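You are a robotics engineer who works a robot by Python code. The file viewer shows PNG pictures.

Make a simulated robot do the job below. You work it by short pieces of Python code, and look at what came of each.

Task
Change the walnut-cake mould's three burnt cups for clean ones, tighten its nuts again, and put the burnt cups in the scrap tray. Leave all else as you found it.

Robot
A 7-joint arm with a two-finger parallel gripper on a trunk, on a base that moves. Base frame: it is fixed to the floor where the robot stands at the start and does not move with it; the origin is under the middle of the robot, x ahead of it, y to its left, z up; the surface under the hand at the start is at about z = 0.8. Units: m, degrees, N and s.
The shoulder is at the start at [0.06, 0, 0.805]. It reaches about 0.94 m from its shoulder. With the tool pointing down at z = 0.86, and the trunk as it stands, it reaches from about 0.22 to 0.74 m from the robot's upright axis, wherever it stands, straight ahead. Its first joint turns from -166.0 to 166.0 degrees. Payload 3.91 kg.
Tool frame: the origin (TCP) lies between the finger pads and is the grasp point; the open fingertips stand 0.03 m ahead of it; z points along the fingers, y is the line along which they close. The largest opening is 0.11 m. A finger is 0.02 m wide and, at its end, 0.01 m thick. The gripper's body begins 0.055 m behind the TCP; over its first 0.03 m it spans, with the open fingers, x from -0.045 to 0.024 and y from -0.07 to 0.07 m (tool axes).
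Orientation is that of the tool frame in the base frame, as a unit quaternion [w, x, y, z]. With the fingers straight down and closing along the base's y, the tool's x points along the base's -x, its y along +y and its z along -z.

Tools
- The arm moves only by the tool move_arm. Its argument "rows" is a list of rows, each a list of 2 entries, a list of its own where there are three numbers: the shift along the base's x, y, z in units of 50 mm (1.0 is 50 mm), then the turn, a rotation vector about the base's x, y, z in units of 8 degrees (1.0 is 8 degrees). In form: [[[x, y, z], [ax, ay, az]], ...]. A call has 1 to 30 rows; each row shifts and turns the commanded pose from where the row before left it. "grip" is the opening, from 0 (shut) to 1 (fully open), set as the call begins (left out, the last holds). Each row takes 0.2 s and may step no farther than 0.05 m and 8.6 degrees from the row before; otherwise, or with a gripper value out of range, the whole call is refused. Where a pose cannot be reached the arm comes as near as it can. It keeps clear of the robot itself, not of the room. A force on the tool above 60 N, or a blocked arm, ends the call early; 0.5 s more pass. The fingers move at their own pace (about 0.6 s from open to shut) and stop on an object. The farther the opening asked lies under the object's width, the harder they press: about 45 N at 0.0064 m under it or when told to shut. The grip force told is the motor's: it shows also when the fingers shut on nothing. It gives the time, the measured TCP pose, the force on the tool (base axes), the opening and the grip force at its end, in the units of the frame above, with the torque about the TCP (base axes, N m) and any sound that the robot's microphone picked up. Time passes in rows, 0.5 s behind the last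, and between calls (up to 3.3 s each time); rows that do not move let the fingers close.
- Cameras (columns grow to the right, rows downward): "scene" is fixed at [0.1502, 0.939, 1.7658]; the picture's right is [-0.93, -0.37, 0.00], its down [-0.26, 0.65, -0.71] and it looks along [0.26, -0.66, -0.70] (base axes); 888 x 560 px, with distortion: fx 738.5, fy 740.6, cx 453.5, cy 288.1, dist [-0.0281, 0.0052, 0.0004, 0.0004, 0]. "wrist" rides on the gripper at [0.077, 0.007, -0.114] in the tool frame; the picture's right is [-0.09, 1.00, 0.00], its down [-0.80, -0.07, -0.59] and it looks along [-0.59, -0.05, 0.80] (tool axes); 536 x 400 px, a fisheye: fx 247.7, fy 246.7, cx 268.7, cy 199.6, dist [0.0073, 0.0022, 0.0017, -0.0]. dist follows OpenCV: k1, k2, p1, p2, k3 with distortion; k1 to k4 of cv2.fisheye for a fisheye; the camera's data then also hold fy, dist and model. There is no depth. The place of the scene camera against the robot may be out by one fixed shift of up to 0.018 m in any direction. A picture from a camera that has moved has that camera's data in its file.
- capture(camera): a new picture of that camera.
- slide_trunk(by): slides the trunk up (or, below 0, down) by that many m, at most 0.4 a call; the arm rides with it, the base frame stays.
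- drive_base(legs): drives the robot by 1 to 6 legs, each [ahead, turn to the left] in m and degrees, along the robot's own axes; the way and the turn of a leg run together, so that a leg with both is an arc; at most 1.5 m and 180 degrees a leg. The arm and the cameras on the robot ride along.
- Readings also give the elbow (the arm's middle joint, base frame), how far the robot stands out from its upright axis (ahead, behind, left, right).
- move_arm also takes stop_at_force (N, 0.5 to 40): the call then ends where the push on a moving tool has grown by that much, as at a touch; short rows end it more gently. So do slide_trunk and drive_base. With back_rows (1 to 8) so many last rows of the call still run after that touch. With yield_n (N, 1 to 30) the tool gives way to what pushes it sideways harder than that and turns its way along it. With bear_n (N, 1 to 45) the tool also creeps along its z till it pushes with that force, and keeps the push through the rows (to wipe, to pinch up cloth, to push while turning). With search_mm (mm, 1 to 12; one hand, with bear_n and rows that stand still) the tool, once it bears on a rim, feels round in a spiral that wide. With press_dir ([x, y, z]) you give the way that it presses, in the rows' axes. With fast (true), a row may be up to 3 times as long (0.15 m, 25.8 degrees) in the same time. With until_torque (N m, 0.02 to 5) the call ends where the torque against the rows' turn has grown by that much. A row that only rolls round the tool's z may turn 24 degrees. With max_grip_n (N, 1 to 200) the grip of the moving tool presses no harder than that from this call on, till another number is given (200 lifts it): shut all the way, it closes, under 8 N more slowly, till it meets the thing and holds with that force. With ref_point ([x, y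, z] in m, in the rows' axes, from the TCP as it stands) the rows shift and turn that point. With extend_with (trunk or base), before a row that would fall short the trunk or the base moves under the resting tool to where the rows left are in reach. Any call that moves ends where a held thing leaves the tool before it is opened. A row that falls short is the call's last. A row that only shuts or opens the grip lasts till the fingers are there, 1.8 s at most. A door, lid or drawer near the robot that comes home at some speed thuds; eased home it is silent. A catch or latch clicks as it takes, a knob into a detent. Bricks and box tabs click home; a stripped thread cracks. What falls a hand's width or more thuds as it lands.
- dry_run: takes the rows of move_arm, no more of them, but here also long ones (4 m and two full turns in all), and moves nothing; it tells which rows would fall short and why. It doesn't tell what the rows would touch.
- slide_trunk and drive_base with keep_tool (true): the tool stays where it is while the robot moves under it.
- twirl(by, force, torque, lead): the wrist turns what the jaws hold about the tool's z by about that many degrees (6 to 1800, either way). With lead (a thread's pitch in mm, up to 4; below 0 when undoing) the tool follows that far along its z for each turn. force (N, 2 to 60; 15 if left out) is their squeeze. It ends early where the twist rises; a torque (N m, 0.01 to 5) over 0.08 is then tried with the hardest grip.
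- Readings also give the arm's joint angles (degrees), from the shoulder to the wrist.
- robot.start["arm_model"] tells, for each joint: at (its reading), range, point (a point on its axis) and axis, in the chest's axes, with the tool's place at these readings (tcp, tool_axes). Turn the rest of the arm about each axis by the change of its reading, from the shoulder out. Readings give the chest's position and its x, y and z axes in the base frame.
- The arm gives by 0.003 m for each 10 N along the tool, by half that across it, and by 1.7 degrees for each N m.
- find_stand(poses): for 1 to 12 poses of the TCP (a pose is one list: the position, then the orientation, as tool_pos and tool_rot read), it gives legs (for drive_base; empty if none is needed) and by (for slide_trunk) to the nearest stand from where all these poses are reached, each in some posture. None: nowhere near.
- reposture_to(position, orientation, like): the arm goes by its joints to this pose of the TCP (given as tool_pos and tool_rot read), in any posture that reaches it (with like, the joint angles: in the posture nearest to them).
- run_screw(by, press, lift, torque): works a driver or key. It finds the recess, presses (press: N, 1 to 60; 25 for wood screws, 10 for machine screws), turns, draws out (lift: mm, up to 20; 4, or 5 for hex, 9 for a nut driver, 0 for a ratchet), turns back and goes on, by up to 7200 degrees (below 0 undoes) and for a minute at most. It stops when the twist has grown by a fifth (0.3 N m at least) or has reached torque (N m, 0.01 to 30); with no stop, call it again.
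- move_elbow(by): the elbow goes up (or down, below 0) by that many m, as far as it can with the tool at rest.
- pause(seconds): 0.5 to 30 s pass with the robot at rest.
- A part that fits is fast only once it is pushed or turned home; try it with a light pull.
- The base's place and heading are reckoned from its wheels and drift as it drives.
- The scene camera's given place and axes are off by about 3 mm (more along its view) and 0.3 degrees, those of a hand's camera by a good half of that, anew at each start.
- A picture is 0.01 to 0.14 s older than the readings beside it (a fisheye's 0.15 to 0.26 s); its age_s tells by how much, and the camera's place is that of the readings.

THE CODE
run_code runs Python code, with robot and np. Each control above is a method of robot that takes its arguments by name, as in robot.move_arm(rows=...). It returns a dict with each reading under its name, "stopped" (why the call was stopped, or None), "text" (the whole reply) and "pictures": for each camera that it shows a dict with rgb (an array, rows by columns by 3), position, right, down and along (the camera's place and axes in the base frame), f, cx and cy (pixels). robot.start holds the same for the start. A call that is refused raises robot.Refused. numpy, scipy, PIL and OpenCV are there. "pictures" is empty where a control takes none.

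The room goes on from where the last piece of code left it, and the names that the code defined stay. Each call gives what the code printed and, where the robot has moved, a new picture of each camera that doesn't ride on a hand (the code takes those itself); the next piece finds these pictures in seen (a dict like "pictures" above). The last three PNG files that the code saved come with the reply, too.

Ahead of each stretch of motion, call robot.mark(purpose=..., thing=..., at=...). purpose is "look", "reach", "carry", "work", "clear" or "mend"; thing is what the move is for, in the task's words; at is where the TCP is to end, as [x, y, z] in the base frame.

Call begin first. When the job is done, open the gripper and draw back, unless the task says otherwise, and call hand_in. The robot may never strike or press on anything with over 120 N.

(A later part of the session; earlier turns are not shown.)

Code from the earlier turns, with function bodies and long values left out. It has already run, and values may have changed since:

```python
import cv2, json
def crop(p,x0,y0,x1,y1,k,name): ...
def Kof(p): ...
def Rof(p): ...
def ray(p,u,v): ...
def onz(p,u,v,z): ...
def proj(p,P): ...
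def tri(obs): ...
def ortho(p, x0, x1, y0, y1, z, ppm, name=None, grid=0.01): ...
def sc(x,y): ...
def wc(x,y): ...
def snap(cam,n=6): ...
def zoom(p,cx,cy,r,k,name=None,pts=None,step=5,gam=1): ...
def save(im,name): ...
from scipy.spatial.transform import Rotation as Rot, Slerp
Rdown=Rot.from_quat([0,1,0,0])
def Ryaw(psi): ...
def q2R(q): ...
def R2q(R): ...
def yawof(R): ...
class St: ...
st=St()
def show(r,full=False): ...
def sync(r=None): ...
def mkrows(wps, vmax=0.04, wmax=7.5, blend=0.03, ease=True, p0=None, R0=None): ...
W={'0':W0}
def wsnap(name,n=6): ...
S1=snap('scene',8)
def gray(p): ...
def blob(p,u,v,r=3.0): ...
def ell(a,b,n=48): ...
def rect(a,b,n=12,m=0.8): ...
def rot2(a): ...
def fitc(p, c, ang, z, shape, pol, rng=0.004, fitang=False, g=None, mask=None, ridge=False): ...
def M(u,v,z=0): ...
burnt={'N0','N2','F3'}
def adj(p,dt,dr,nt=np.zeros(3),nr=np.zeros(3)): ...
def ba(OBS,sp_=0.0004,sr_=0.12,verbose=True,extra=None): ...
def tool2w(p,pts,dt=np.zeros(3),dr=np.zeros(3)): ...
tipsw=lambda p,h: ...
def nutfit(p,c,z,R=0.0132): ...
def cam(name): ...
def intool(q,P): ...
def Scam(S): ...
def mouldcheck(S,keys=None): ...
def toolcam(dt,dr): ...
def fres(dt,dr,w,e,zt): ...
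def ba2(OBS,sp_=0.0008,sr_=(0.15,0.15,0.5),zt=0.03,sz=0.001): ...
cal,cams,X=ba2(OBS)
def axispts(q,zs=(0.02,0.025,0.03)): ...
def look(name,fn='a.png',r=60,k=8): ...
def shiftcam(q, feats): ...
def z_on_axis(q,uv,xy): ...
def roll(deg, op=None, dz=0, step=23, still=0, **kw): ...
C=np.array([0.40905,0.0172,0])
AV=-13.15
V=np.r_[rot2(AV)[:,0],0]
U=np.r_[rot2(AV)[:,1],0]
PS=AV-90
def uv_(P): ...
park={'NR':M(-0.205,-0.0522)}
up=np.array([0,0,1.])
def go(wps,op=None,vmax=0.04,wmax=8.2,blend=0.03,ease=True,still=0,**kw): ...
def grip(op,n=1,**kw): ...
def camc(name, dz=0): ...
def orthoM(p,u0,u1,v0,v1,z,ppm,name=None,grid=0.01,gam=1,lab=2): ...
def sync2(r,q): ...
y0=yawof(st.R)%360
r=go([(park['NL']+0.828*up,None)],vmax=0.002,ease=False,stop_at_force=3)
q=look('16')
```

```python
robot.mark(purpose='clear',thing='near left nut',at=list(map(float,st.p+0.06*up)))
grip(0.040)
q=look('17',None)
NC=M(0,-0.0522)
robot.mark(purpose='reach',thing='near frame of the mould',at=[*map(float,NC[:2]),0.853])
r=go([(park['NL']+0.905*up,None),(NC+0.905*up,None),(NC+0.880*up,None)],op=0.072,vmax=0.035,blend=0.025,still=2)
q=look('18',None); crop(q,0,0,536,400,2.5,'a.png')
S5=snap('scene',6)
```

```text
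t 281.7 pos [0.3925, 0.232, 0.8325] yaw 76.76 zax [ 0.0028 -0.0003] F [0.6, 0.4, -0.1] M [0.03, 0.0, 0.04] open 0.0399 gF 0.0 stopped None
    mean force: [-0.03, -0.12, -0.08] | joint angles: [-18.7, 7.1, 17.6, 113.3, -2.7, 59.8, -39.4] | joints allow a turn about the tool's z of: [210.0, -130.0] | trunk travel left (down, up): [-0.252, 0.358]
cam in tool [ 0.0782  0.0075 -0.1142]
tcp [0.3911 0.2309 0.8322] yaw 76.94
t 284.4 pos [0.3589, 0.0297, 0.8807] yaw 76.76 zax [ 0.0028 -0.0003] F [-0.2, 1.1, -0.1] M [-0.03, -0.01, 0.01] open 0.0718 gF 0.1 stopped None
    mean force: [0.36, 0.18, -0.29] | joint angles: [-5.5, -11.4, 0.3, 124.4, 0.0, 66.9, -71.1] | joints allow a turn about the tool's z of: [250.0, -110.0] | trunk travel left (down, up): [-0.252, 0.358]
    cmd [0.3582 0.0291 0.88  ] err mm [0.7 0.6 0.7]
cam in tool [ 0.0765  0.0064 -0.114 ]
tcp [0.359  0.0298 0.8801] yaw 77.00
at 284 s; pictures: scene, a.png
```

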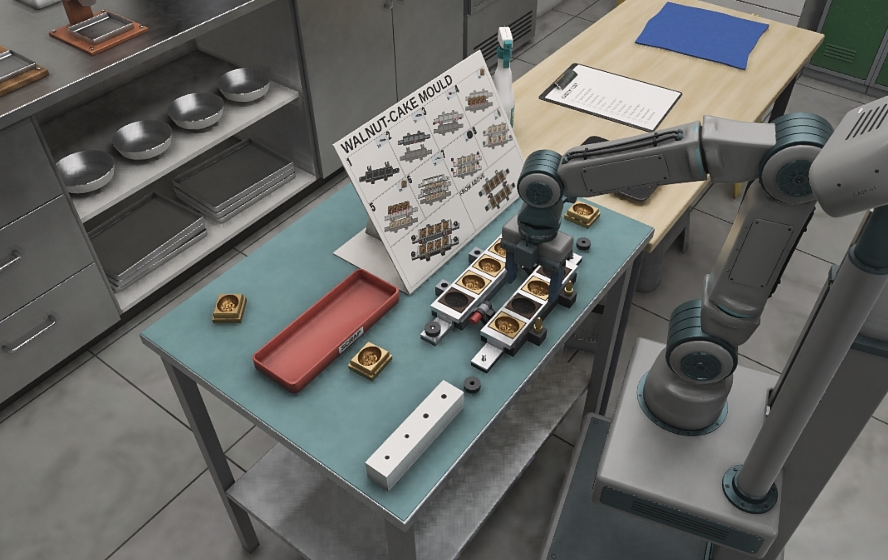

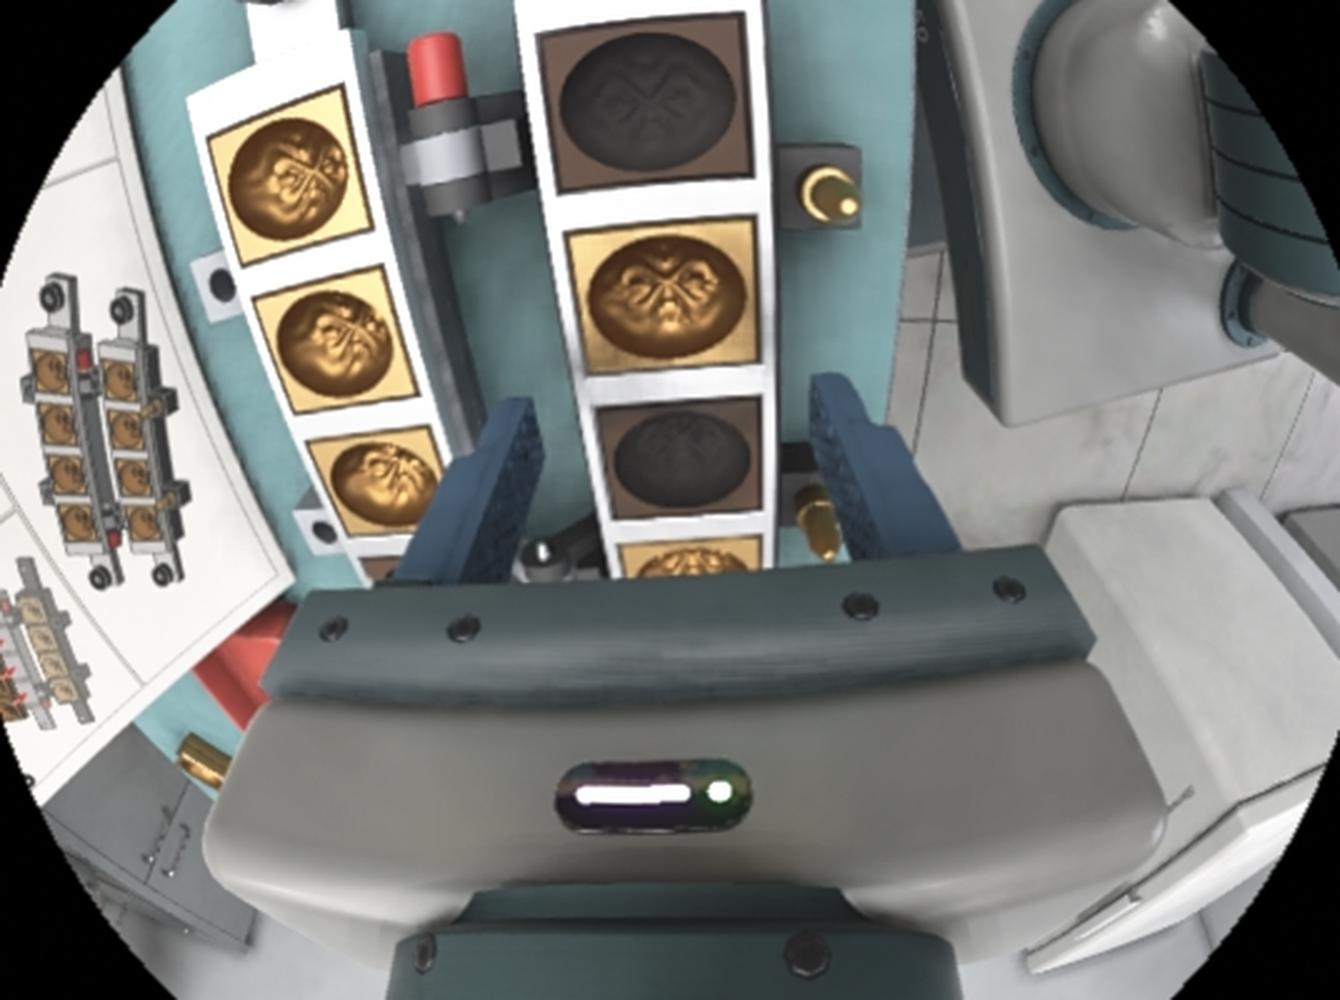

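```python
ZF=0.8308
def rel(qq,keys,z=ZF,kinds=None):
    out={}
    for k in keys:
        isrect=(k in burnt) if kinds is None else kinds
        f=fitc(qq,X[k],AV,z,rect(0.0258,0.0222) if isrect else ell(0.0218,0.0182),1,rng=0.0035,fitang=isrect)
        out[k]=f; print(k,np.round(np.array(uv_(f['c']))*1e3,2),'ang %.2f'%f['ang'],np.round(f['d'],2),f['n'],round(f['med'],2))
    return out
for qq in (camc('18'),cam('18')):
    o=rel(qq,['N0','N1','N2','F0','F1'])
    A=np.array([X[k][:2] for k in o]); B=np.array([o[k]['c'][:2] for k in o])
    a=(A-A.mean(0))@[1,1j]; b=(B-B.mean(0))@[1,1j]; s_=(np.conj(a)@b)/(np.conj(a)@a); print('scale',abs(s_),'rot',np.degrees(np.angle(s_)))
qq=camc('18')
orthoM(qq,-0.11,0.06,-0.11,0.03,ZF,6000,'a.png');
save(np.hstack([zoom(W['18'],165,90,55,6,gam=.7),zoom(W['11'],375,190,55,6,gam=.7)]),'b.png')
save(np.hstack([zoom(S5,490,352,25,12,gam=.7),zoom(S5,440,318,25,12,gam=.7)]),'c.png')
```

```text
N0 [-80.9 -53.1] ang -13.40 [0.   0.02] 48 0.02
N1 [-26.6 -52.9] ang -13.15 [0.16 0.13] 48 0.09
N2 [ 27.2 -52.6] ang -13.40 [-0.06 -0.06] 45 0.12
F0 [-81.   51.5] ang -13.15 [-0.03  0.08] 48 0.09
F1 [-26.9  51.6] ang -13.15 [-0.11  0.06] 47 0.09
scale 0.9996057299109462 rot -0.11033629289240719
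N0 [-79.9 -52.1] ang -13.22 [0.03 0.04] 48 0.01
N1 [-25.6 -52. ] ang -13.15 [0.17 0.17] 48 0.1
N2 [ 28.2 -51.9] ang -13.21 [-0.01 -0.02] 44 0.1
F0 [-79.7  52.9] ang -13.15 [0.08 0.14] 48 0.02
F1 [-25.5  52.8] ang -13.15 [-0.02  0.11] 47 0.07
scale 1.0017896952375966 rot 0.0825345542369383
at 284 s; pictures: a.png, b.png, c.png
```

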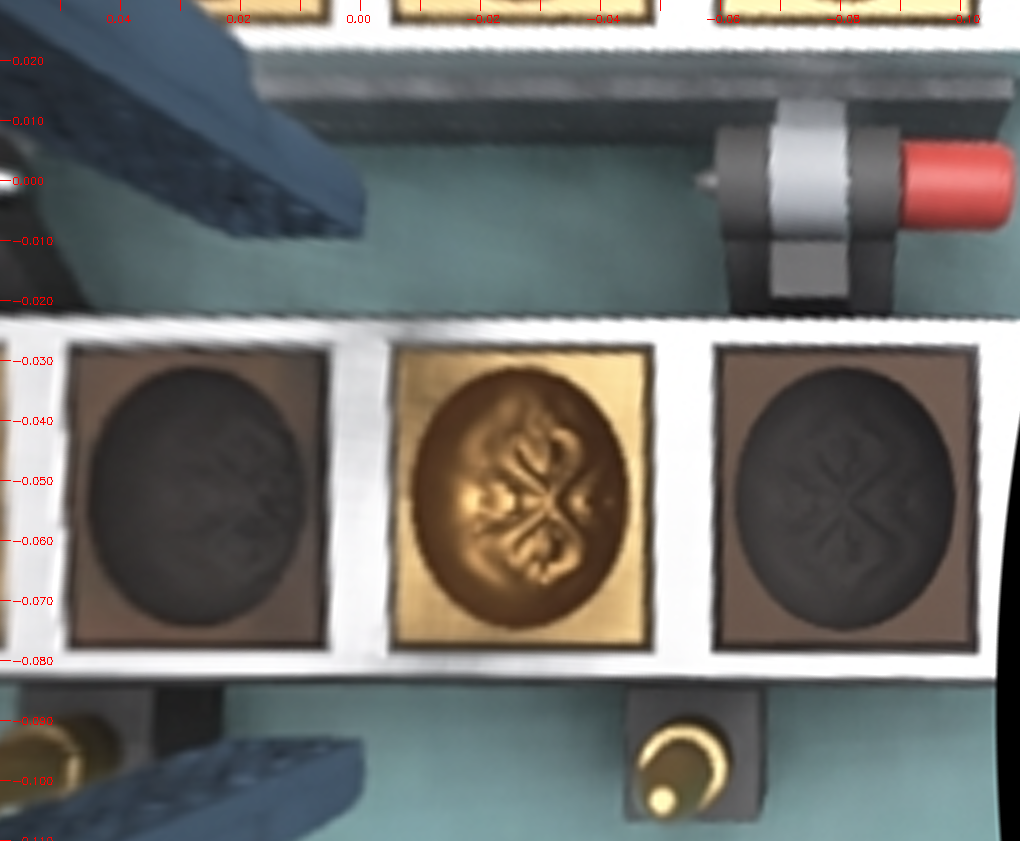

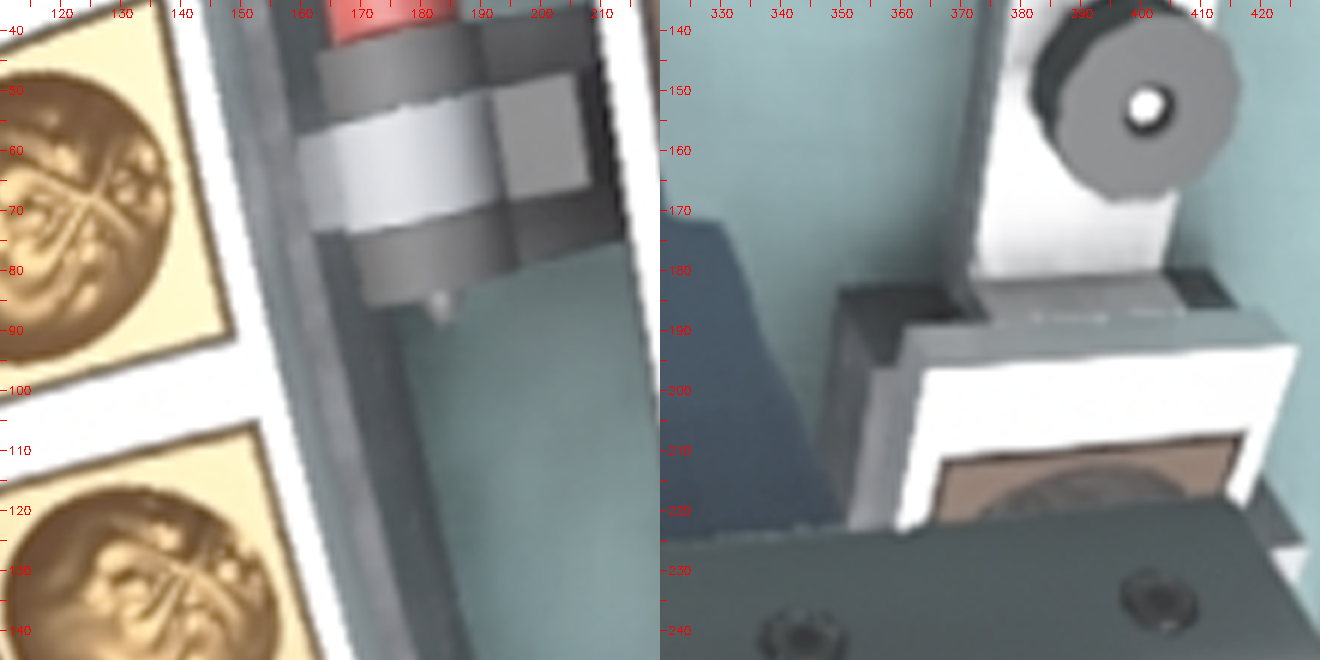

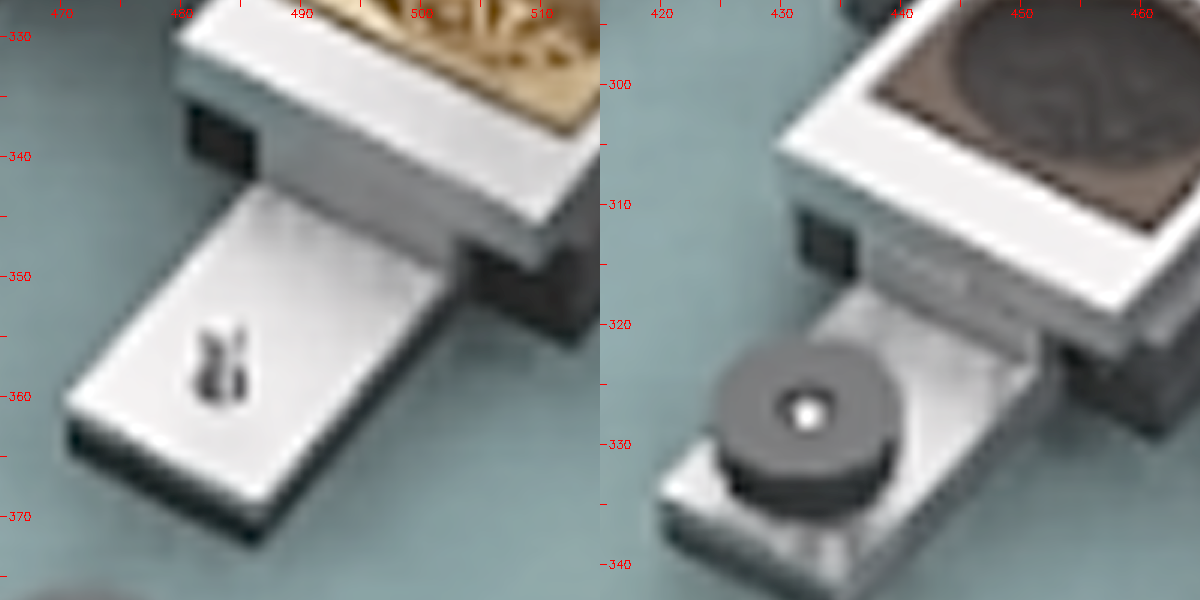

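```python
GN=M(0.0003,-0.0528,0.8527); RN=Ryaw(76.64)
r=go([(GN,RN)],vmax=0.015,still=2)
q=look('19',None)
r=grip(0.0)
q=look('20',None)
print('--'); o=rel(camc('19'),['N0','N1','F0','F1']); print('--'); o=rel(camc('20'),['N0','N1','F0','F1'])
crop(q,0,0,536,400,2.5,'a.png')
```

```text
t 285.7 pos [0.3567, 0.0301, 0.8528] yaw 76.76 zax [ 0.0028 -0.0003] F [-0.2, 0.8, -0.6] M [0.02, 0.0, 0.0] open 0.0718 gF 0.1 stopped None
    mean force: [-0.42, -0.24, 0.41] | joint angles: [-5.5, -10.1, 0.2, 127.8, -0.1, 62.1, -71.2] | joints allow a turn about the tool's z of: [250.0, -100.0] | trunk travel left (down, up): [-0.252, 0.358]
    cmd [0.3577 0.0295 0.8527] err mm [-1.   0.6  0.1]
cam in tool [ 0.0786  0.0055 -0.1161]
tcp [0.3572 0.028  0.8543] yaw 76.97
t 286.7 pos [0.3567, 0.0301, 0.8529] yaw 76.51 zax [ 0.004  -0.0019] F [-0.3, 0.0, 0.3] M [-0.02, 0.01, 0.04] open 0.0588 gF 45.5 stopped None
    mean force: [-0.27, 0.05, 0.23] | joint angles: [-5.5, -10.1, 0.2, 127.8, -0.1, 62.1, -70.8] | joints allow a turn about the tool's z of: [250.0, -100.0] | trunk travel left (down, up): [-0.252, 0.358]
cam in tool [ 0.0781  0.0062 -0.1151]
tcp [0.3568 0.0287 0.8534] yaw 76.55
--
N0 [-80.4 -53.3] ang -13.60 [-0.06 -0.02] 43 0.09
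N1 [-26.4 -52.9] ang -13.15 [0.09 0.17] 48 0.03
F0 [-81.   50.8] ang -13.15 [-0.12  0.03] 47 0.03
F1 [-27.2  51. ] ang -13.15 [-0.13 -0.02] 47 0.05
--
N0 [-80.3 -53.1] ang -13.41 [0.02 0.07] 43 0.02
N1 [-26.1 -52.8] ang -13.15 [0.14 0.19] 48 0.08
F0 [-80.1  51.6] ang -13.15 [-0.07  0.07] 47 0.06
F1 [-26.2  51.5] ang -13.15 [-0.1   0.08] 48 0.08
at 287 s; pictures: scene, a.png
```

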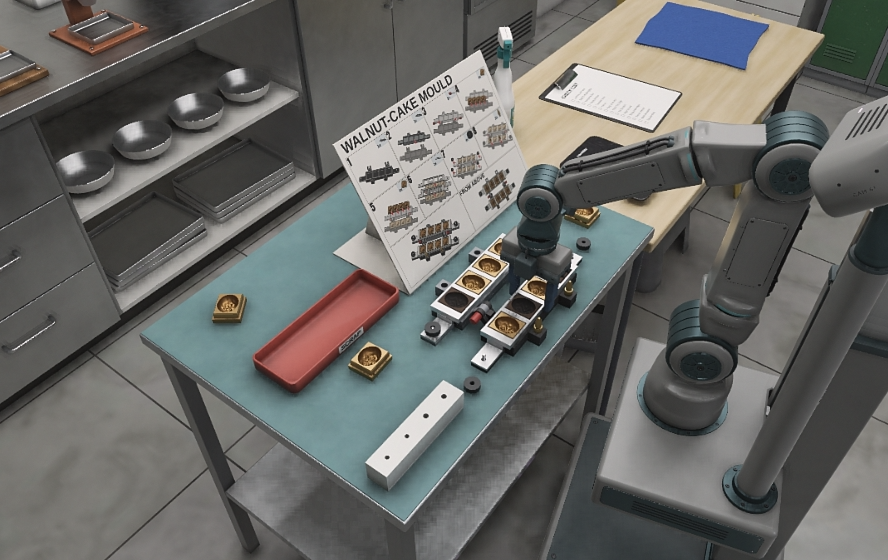

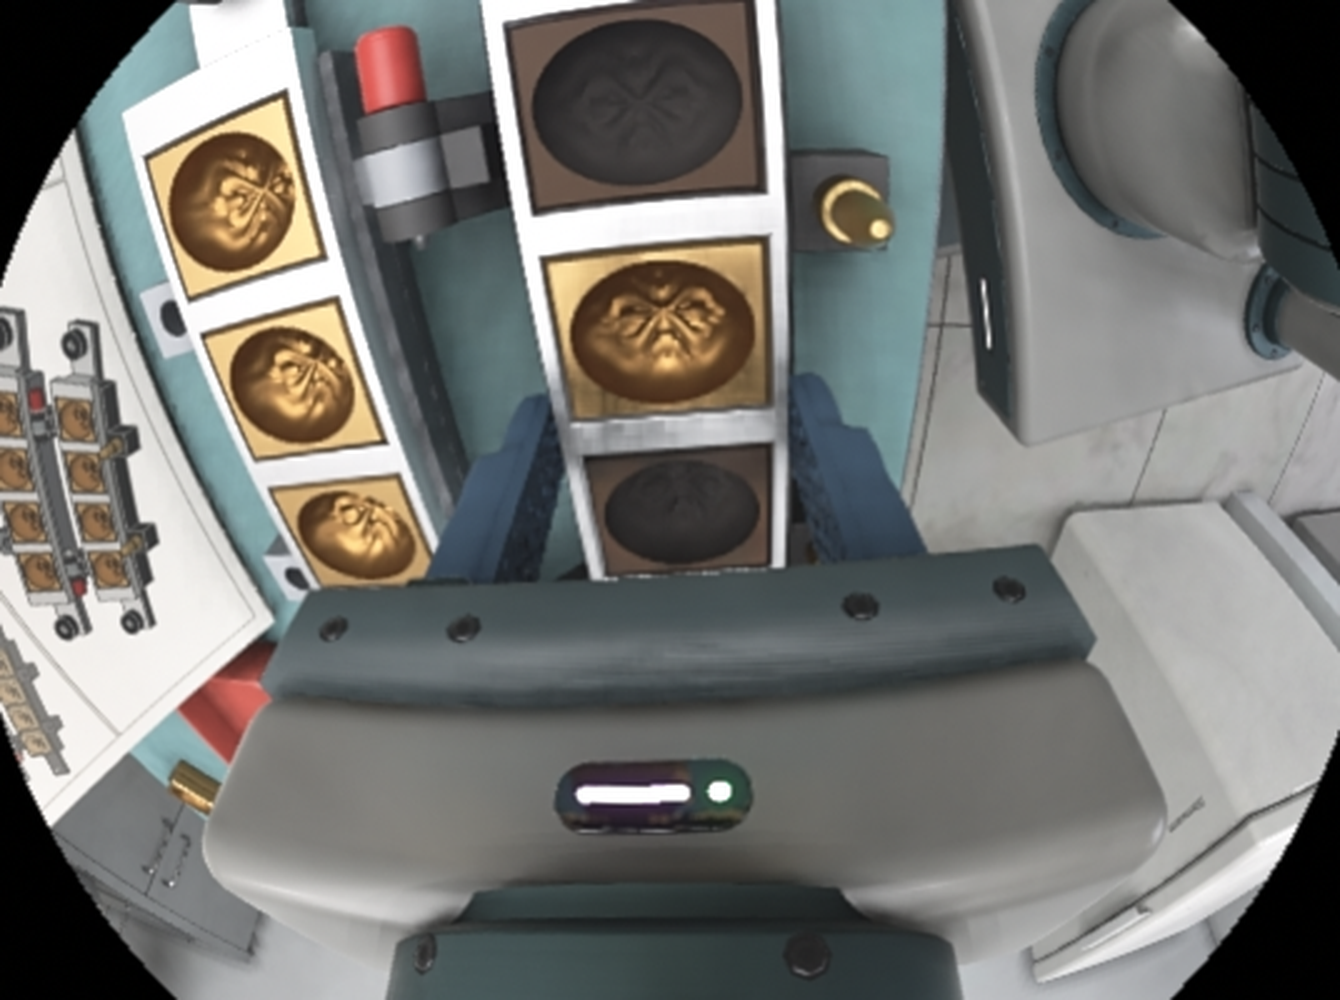

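```python
PF=M(0.298,0.024); RPF=Ryaw(76.64-6.5)
robot.mark(purpose='carry',thing='near frame of the mould',at=[*map(float,PF[:2]),0.845])
r=go([(GN+0.026*up,None)],vmax=0.005,ease=False,stop_at_force=12,still=2)
q=look('21',None); crop(q,0,0,536,400,2.5,'a.png')
S6=snap('scene',4); crop(S6,410,200,620,400,5,'b.png')
```

```text
t 288.5 pos [0.358, 0.0288, 0.8796] yaw 76.51 zax [ 0.004  -0.0019] F [-0.1, -0.2, -0.9] M [0.0, 0.02, 0.01] open 0.0588 gF 45.1 stopped None
    mean force: [0.12, 0.15, -1.64] | joint angles: [-5.5, -11.5, 0.1, 124.6, -0.1, 66.7, -70.9] | joints allow a turn about the tool's z of: [250.0, -110.0] | trunk travel left (down, up): [-0.252, 0.358]
    cmd [0.3577 0.0295 0.8787] err mm [ 0.3 -0.7  0.9]
cam in tool [ 0.0776  0.006  -0.1156]
tcp [0.3585 0.0279 0.8806] yaw 76.58
at 289 s; pictures: scene, a.png, b.png
```

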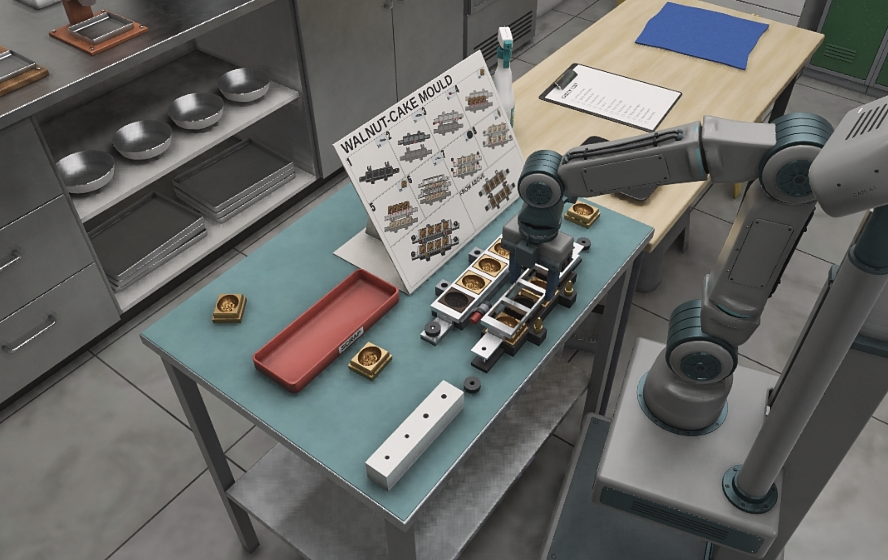

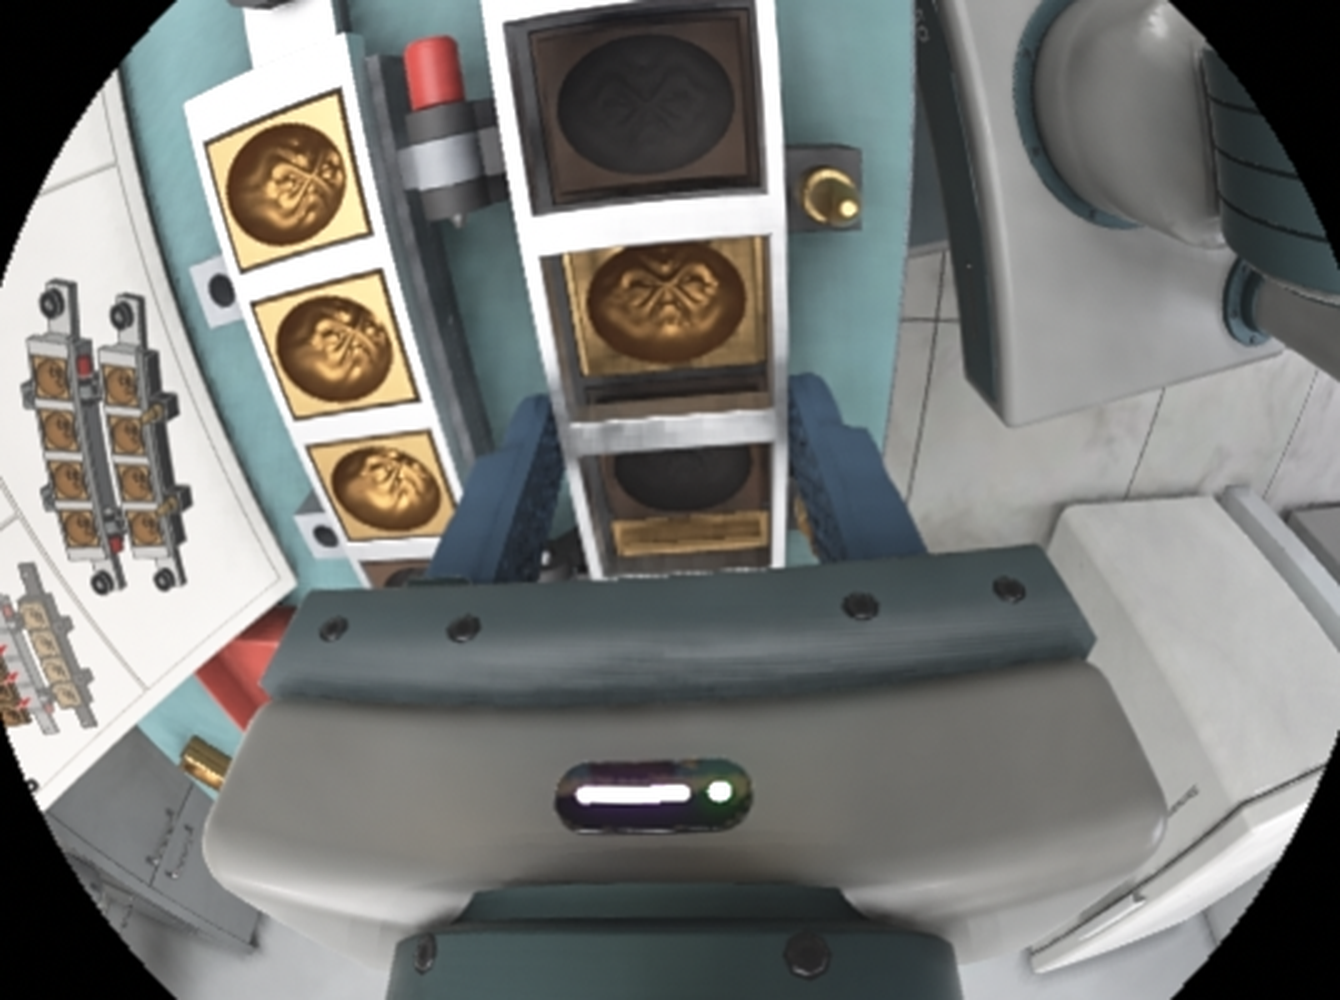

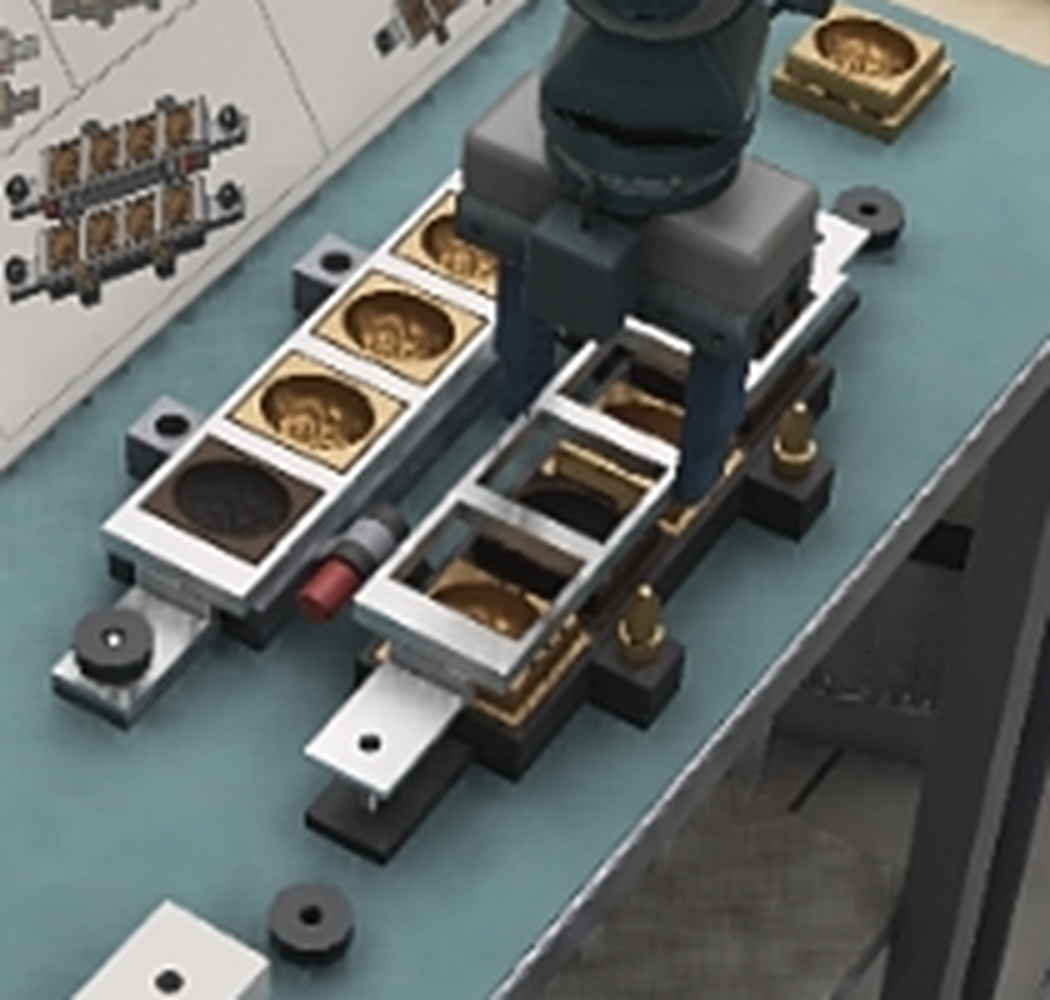

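```python
r=go([(GN+0.058*up,None),(M(0.16,0.005,0.912),Ryaw(73)),(PF+0.908*up,RPF),(PF+0.852*up,None)],vmax=0.03,blend=0.02)
r=go([(PF+0.840*up,None)],vmax=0.002,ease=False,stop_at_force=4)
q=look('22',None); crop(q,0,0,536,400,2,'a.png')
```

```text
t 292.0 pos [0.5006, 0.3011, 0.851] yaw 69.89 zax [ 0.0028 -0.0005] F [-1.2, 0.2, -1.8] M [0.03, -0.05, 0.0] open 0.0588 gF 45.2 stopped None
    joint angles: [-24.2, 24.8, 14.3, 85.3, -6.5, 70.5, -30.4] | joints allow a turn about the tool's z of: [220.0, -180.0] | trunk travel left (down, up): [-0.252, 0.358]
    cmd [0.5002 0.3019 0.852 ] err mm [ 0.4 -0.8 -1. ]
t 293.8 pos [0.5007, 0.3013, 0.8458] yaw 69.89 zax [ 0.0028 -0.0005] F [-0.1, -0.8, -0.8] M [-0.26, 0.12, -0.03] open 0.0588 gF 44.5 stopped stopped in row 7: the force on the tool changed by as much as was asked; the commanded pose now lies on the row's line, as far along as the tool got
    joint angles: [-24.2, 25.1, 14.3, 85.7, -6.6, 69.9, -30.4] | joints allow a turn about the tool's z of: [220.0, -180.0] | trunk travel left (down, up): [-0.253, 0.357] | stopped in row 7: the force on the tool changed by as much as was asked; the commanded pose now lies on the row's line, as far along as the tool got
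    cmd [0.5002 0.3019 0.8458] err mm [ 0.5 -0.6  0. ]
cam in tool [ 0.0771  0.0069 -0.1156]
tcp [0.5003 0.3011 0.8468] yaw 69.95
at 294 s; pictures: scene, a.png
```

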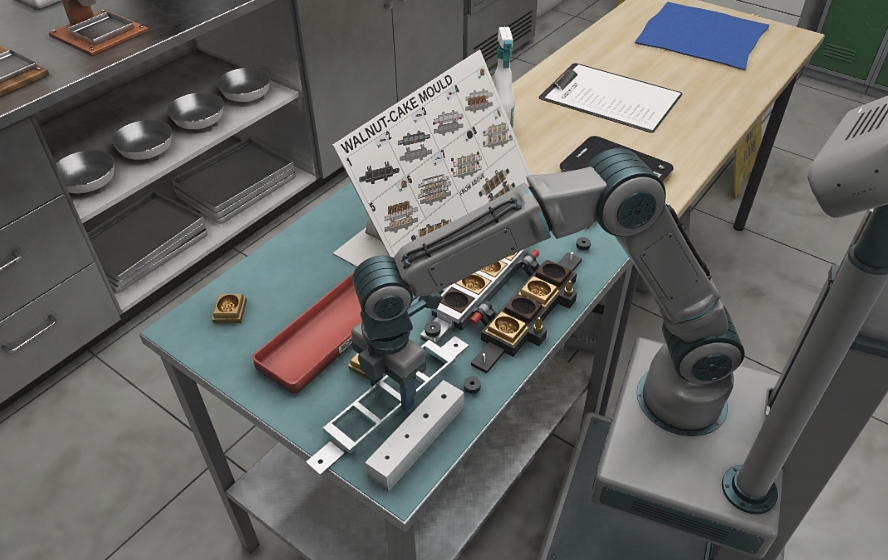

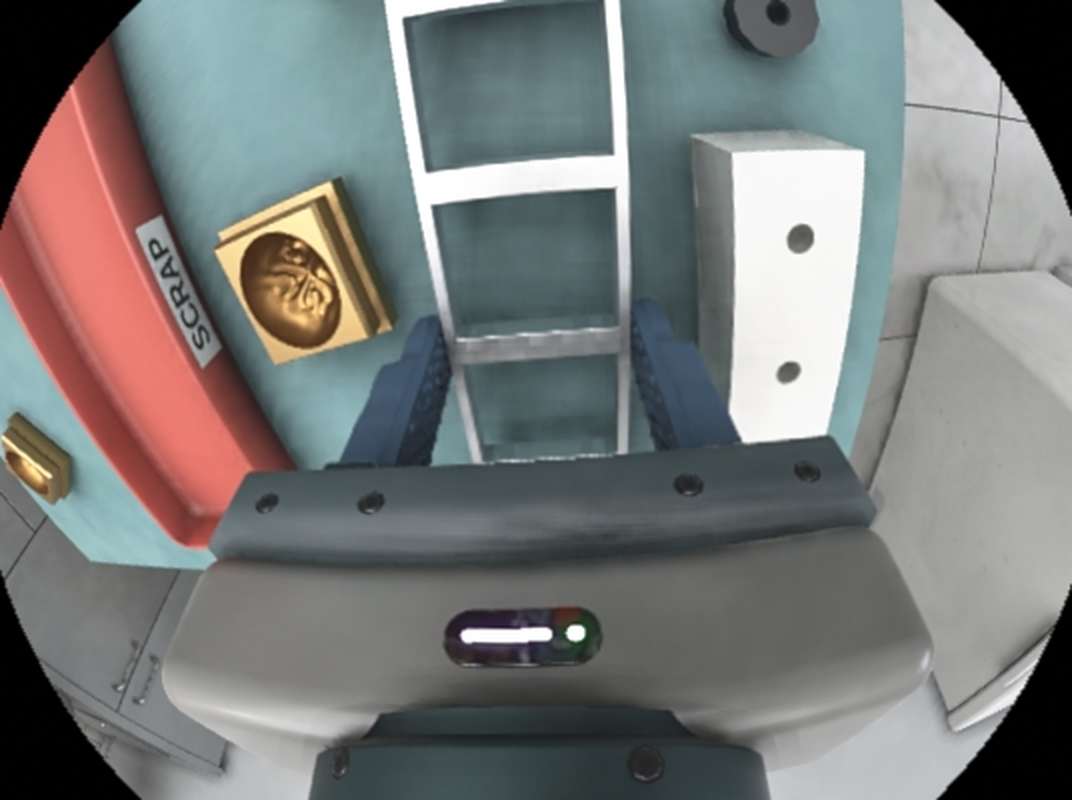

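```python
robot.mark(purpose='clear',thing='near frame of the mould',at=list(map(float,st.p+0.06*up)))
r=grip(0.068); PFz=st.p.copy()
q=look('23',None)
ZT=0.7995
qs=Scam(S1)
for z in (0.818,0.8205,0.823):
  for nm,c,a in [('mid',M(0.259,0.103),AV+90+1),('far',[0.858,0.232],-70),('right',[0.338,-0.262],-15)]:
    f=fitc(qs,c,a,z,ell(0.0218,0.0182),1,rng=0.005,fitang=True); f=fitc(qs,f['c'],f['ang'],z,ell(0.0218,0.0182),1,rng=0.003,fitang=True)
    print(z,nm,np.round(f['c'],4),round(f['ang'],1),np.round(f['d'],2),f['n'])
  f=fitc(camc('23'),M(0.259,0.103),AV+91,z,ell(0.0218,0.0182),1,rng=0.005,fitang=True); print('   wrist',np.round(f['c'],4),round(f['ang'],1),np.round(f['d'],2),f['n'])
save(np.hstack([zoom(W['23'],152,135,55,6),zoom(W['23'],25,230,30,11)]),'a.png')
```

```text
t 294.6 pos [0.5003, 0.3018, 0.8446] yaw 69.89 zax [ 0.0028 -0.0005] F [-0.3, 0.3, 0.4] M [-0.01, -0.01, 0.04] open 0.0674 gF 0.1 stopped None
    mean force: [0.21, 0.29, -0.55] | joint angles: [-24.3, 25.1, 14.3, 85.9, -6.6, 69.8, -30.4] | joints allow a turn about the tool's z of: [220.0, -180.0] | trunk travel left (down, up): [-0.253, 0.357]
cam in tool [ 0.0784  0.0068 -0.1145]
tcp [0.4994 0.3005 0.8445] yaw 69.97
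0.818 mid [0.5689 0.2468 0.818 ] 82.5 [0.16 0.02] 41
0.818 far [0.8572 0.23   0.818 ] -68.0 [-0.29  0.39] 37
0.818 right [ 0.3399 -0.263   0.818 ] -21.8 [2.6  0.91] 19
   wrist [0.5696 0.2494 0.818 ] 79.4 [0.58 0.58] 48
0.8205 mid [0.5677 0.2486 0.8205] 83.3 [0.09 0.03] 42
0.8205 far [0.8553 0.2319 0.8205] -66.8 [-0.17  0.35] 33
0.8205 right [ 0.3332 -0.2625  0.8205] -62.3 [ 0.41 -3.19] 22
   wrist [0.5678 0.2491 0.8205] 79.1 [0.19 0.25] 48
0.823 mid [0.5666 0.2504 0.823 ] 82.7 [ 0.06 -0.07] 41
0.823 far [0.8533 0.2338 0.823 ] -66.5 [-0.22  0.31] 35
0.823 right [ 0.335 -0.259  0.823] -35.2 [-1.08 -2.76] 23
   wrist [0.566  0.2487 0.823 ] 79.2 [-0.2  -0.09] 48
at 295 s; pictures: scene, a.png
```

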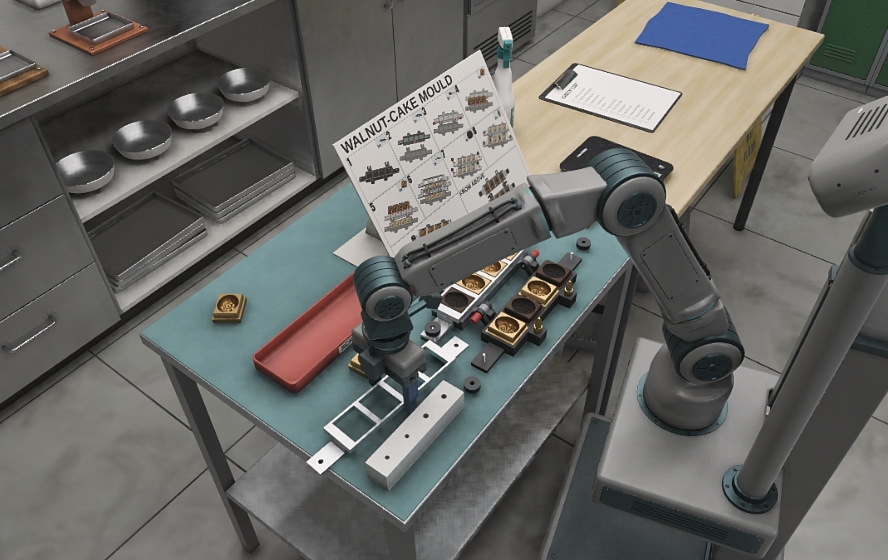

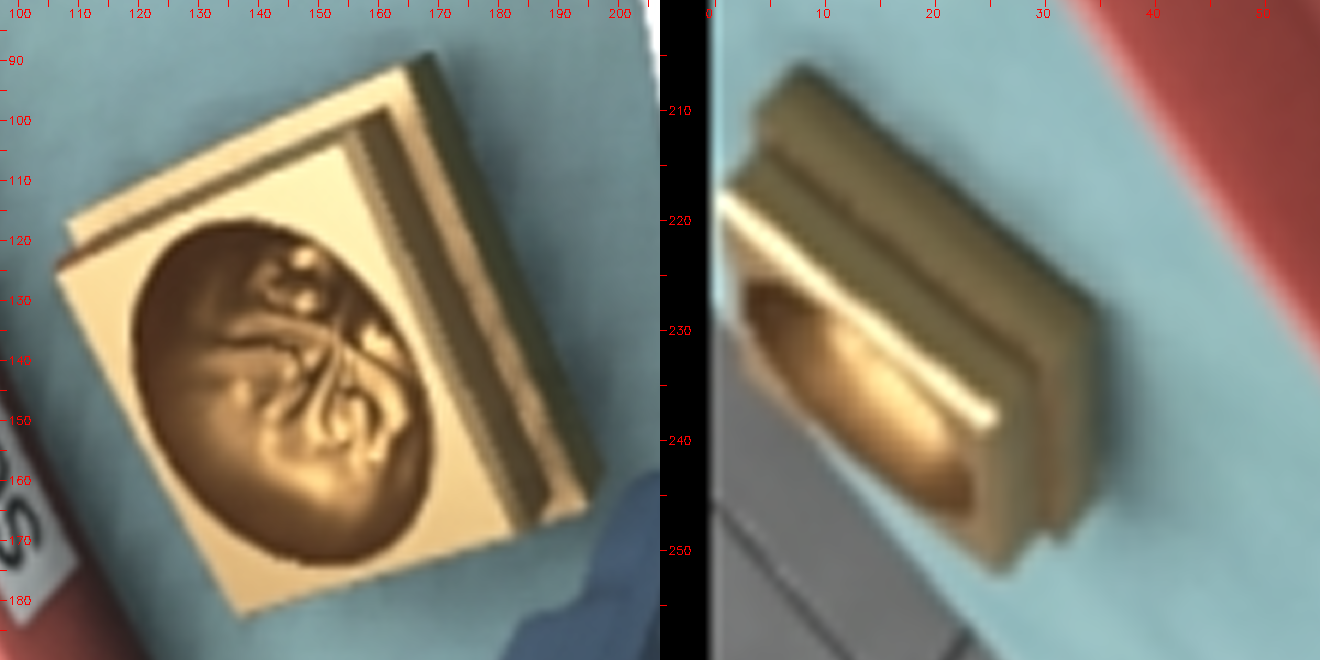

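```python
FARC=np.array([0.855,0.232,0.821])
def Rtilt(psi,t): return Rot.from_euler('z',psi,degrees=True)*Rot.from_euler('y',-t,degrees=True)*Rdown
print(Rtilt(23,30).as_matrix()[:,2])
for t in (0,15,25,30,35,40):
    R=Rtilt(23,t); z=R.as_matrix()[:,2]; tcp=FARC-0.006*up-z*0.028
    for dz in (0,0.05):
        try: fs=robot.find_stand(poses=[[*map(float,tcp+dz*up),*map(float,R2q(R))]]); print(t,dz,np.round(tcp,3),fs['text'].replace('\n',' | '))
        except Exception as e: print(t,e)
R=Rtilt(23,0); tcp=FARC+0.021*up
rows=[[list(map(float,(tcp-st.p)/0.05)),list(map(float,np.degrees((R*st.R.inv()).as_rotvec())/8))]]
print(robot.dry_run(rows=rows)['text'])
crop(S1,540,330,800,560,4,'a.png')
```

```text
[ 0.46025243  0.19536556 -0.8660254 ]
0 0 [0.855 0.232 0.843] legs: [[0.0, 14.0], [0.3092, 0.0], [0.0, -14.0]] | by: 0.0
0 0.05 [0.855 0.232 0.843] legs: [[0.0, 26.6], [0.3354, 0.0], [0.0, -26.6]] | by: 0.0
15 0 [0.848 0.229 0.842] legs: [[0.0, 18.4], [0.2372, 0.0], [0.0, -18.4]] | by: 0.0
15 0.05 [0.848 0.229 0.842] legs: [[0.0, 18.4], [0.2372, 0.0], [0.0, -18.4]] | by: 0.1
25 0 [0.844 0.227 0.84 ] legs: [[0.0, 26.6], [0.1677, 0.0], [0.0, -26.6]] | by: 0.1
25 0.05 [0.844 0.227 0.84 ] legs: [[0.0, 18.4], [0.2372, 0.0], [0.0, -18.4]] | by: 0.0
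30 0 [0.842 0.227 0.839] legs: [[0.0, 26.6], [0.1677, 0.0], [0.0, -26.6]] | by: 0.0
30 0.05 [0.842 0.227 0.839] legs: [[0.0, 26.6], [0.1677, 0.0], [0.0, -26.6]] | by: 0.1
35 0 [0.84  0.226 0.838] legs: [[0.15, 0.0]] | by: 0.0
35 0.05 [0.84  0.226 0.838] legs: [[0.0, 26.6], [0.1677, 0.0], [0.0, -26.6]] | by: 0.0
40 0 [0.838 0.225 0.836] legs: [[0.15, 0.0]] | by: 0.0
40 0.05 [0.838 0.225 0.836] legs: [[0.15, 0.0]] | by: 0.0
would fall short: row 1 (row 1: the arm is stretched; short by 0.156 m and 21.0 degrees; no clear posture reaches the last pose from here; it does with the base 0.2 m ahead and 0.0 to the left; with extend_with the robot looks for a place from which the rows are in reach)
at 295 s; pictures: scene, a.png
```

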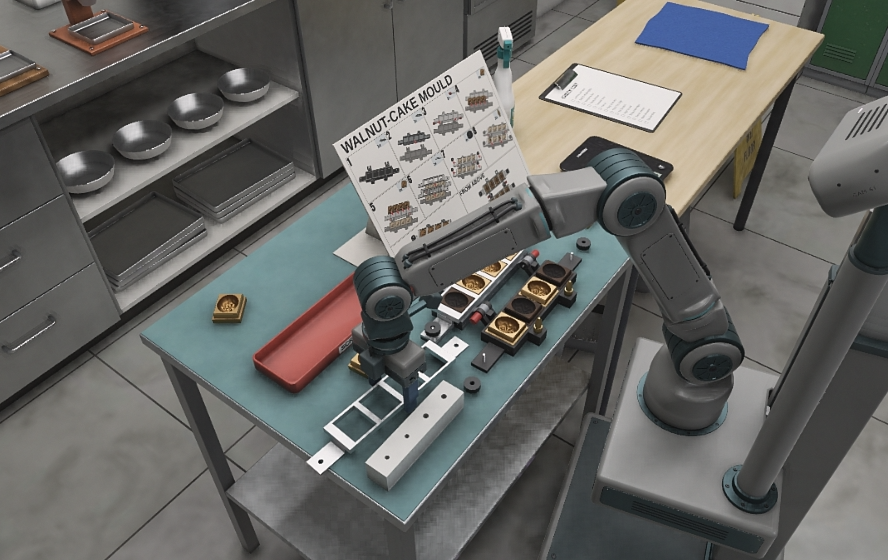

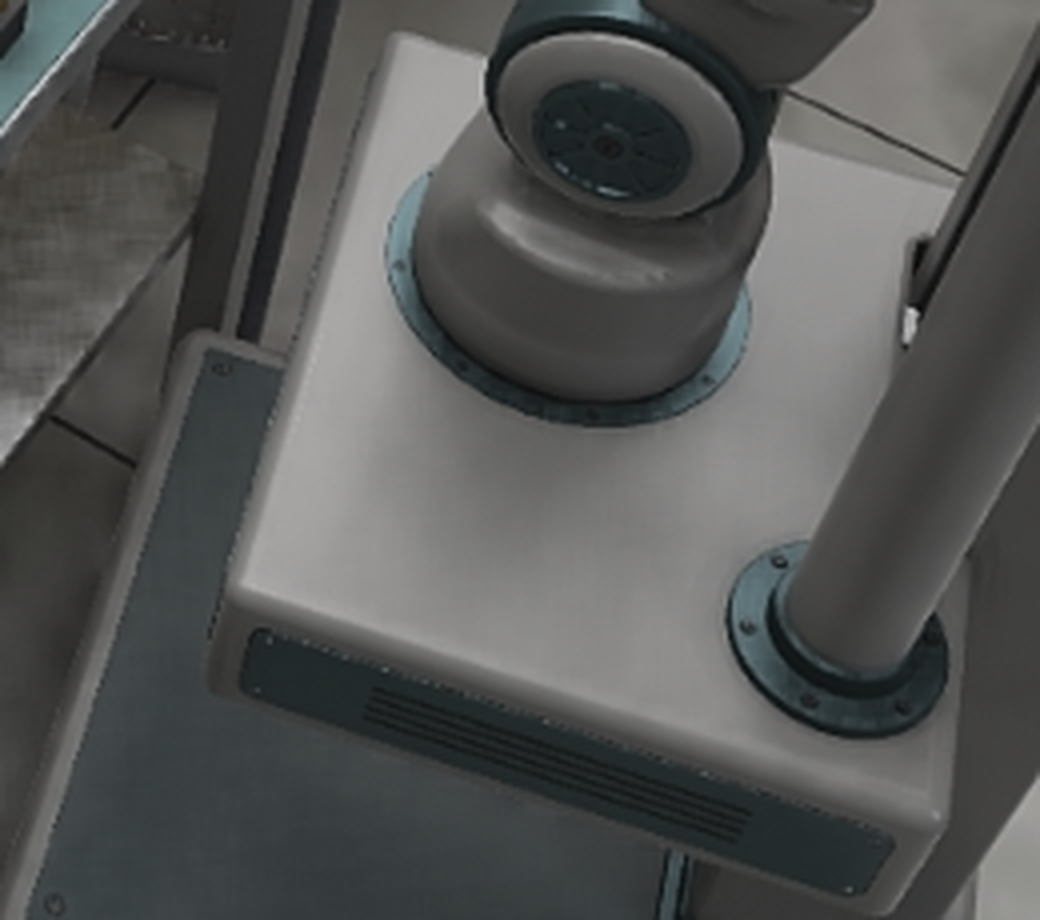

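```python
save(np.hstack([zoom(W['3'],345,42,42,8,gam=.7),zoom(W['5'],205,42,42,8,gam=.7)]),'a.png')
save(np.hstack([zoom(W['20'],172,62,42,8,gam=.7),zoom(W['1'],342,165,28,12,gam=.7)]),'b.png')
S7=snap('scene',8)
save(np.hstack([zoom(S7,500,315,42,8,gam=.6),zoom(S7,545,275,42,8,gam=.6)]),'c.png')
```

```text
at 295 s; pictures: a.png, b.png, c.png
```

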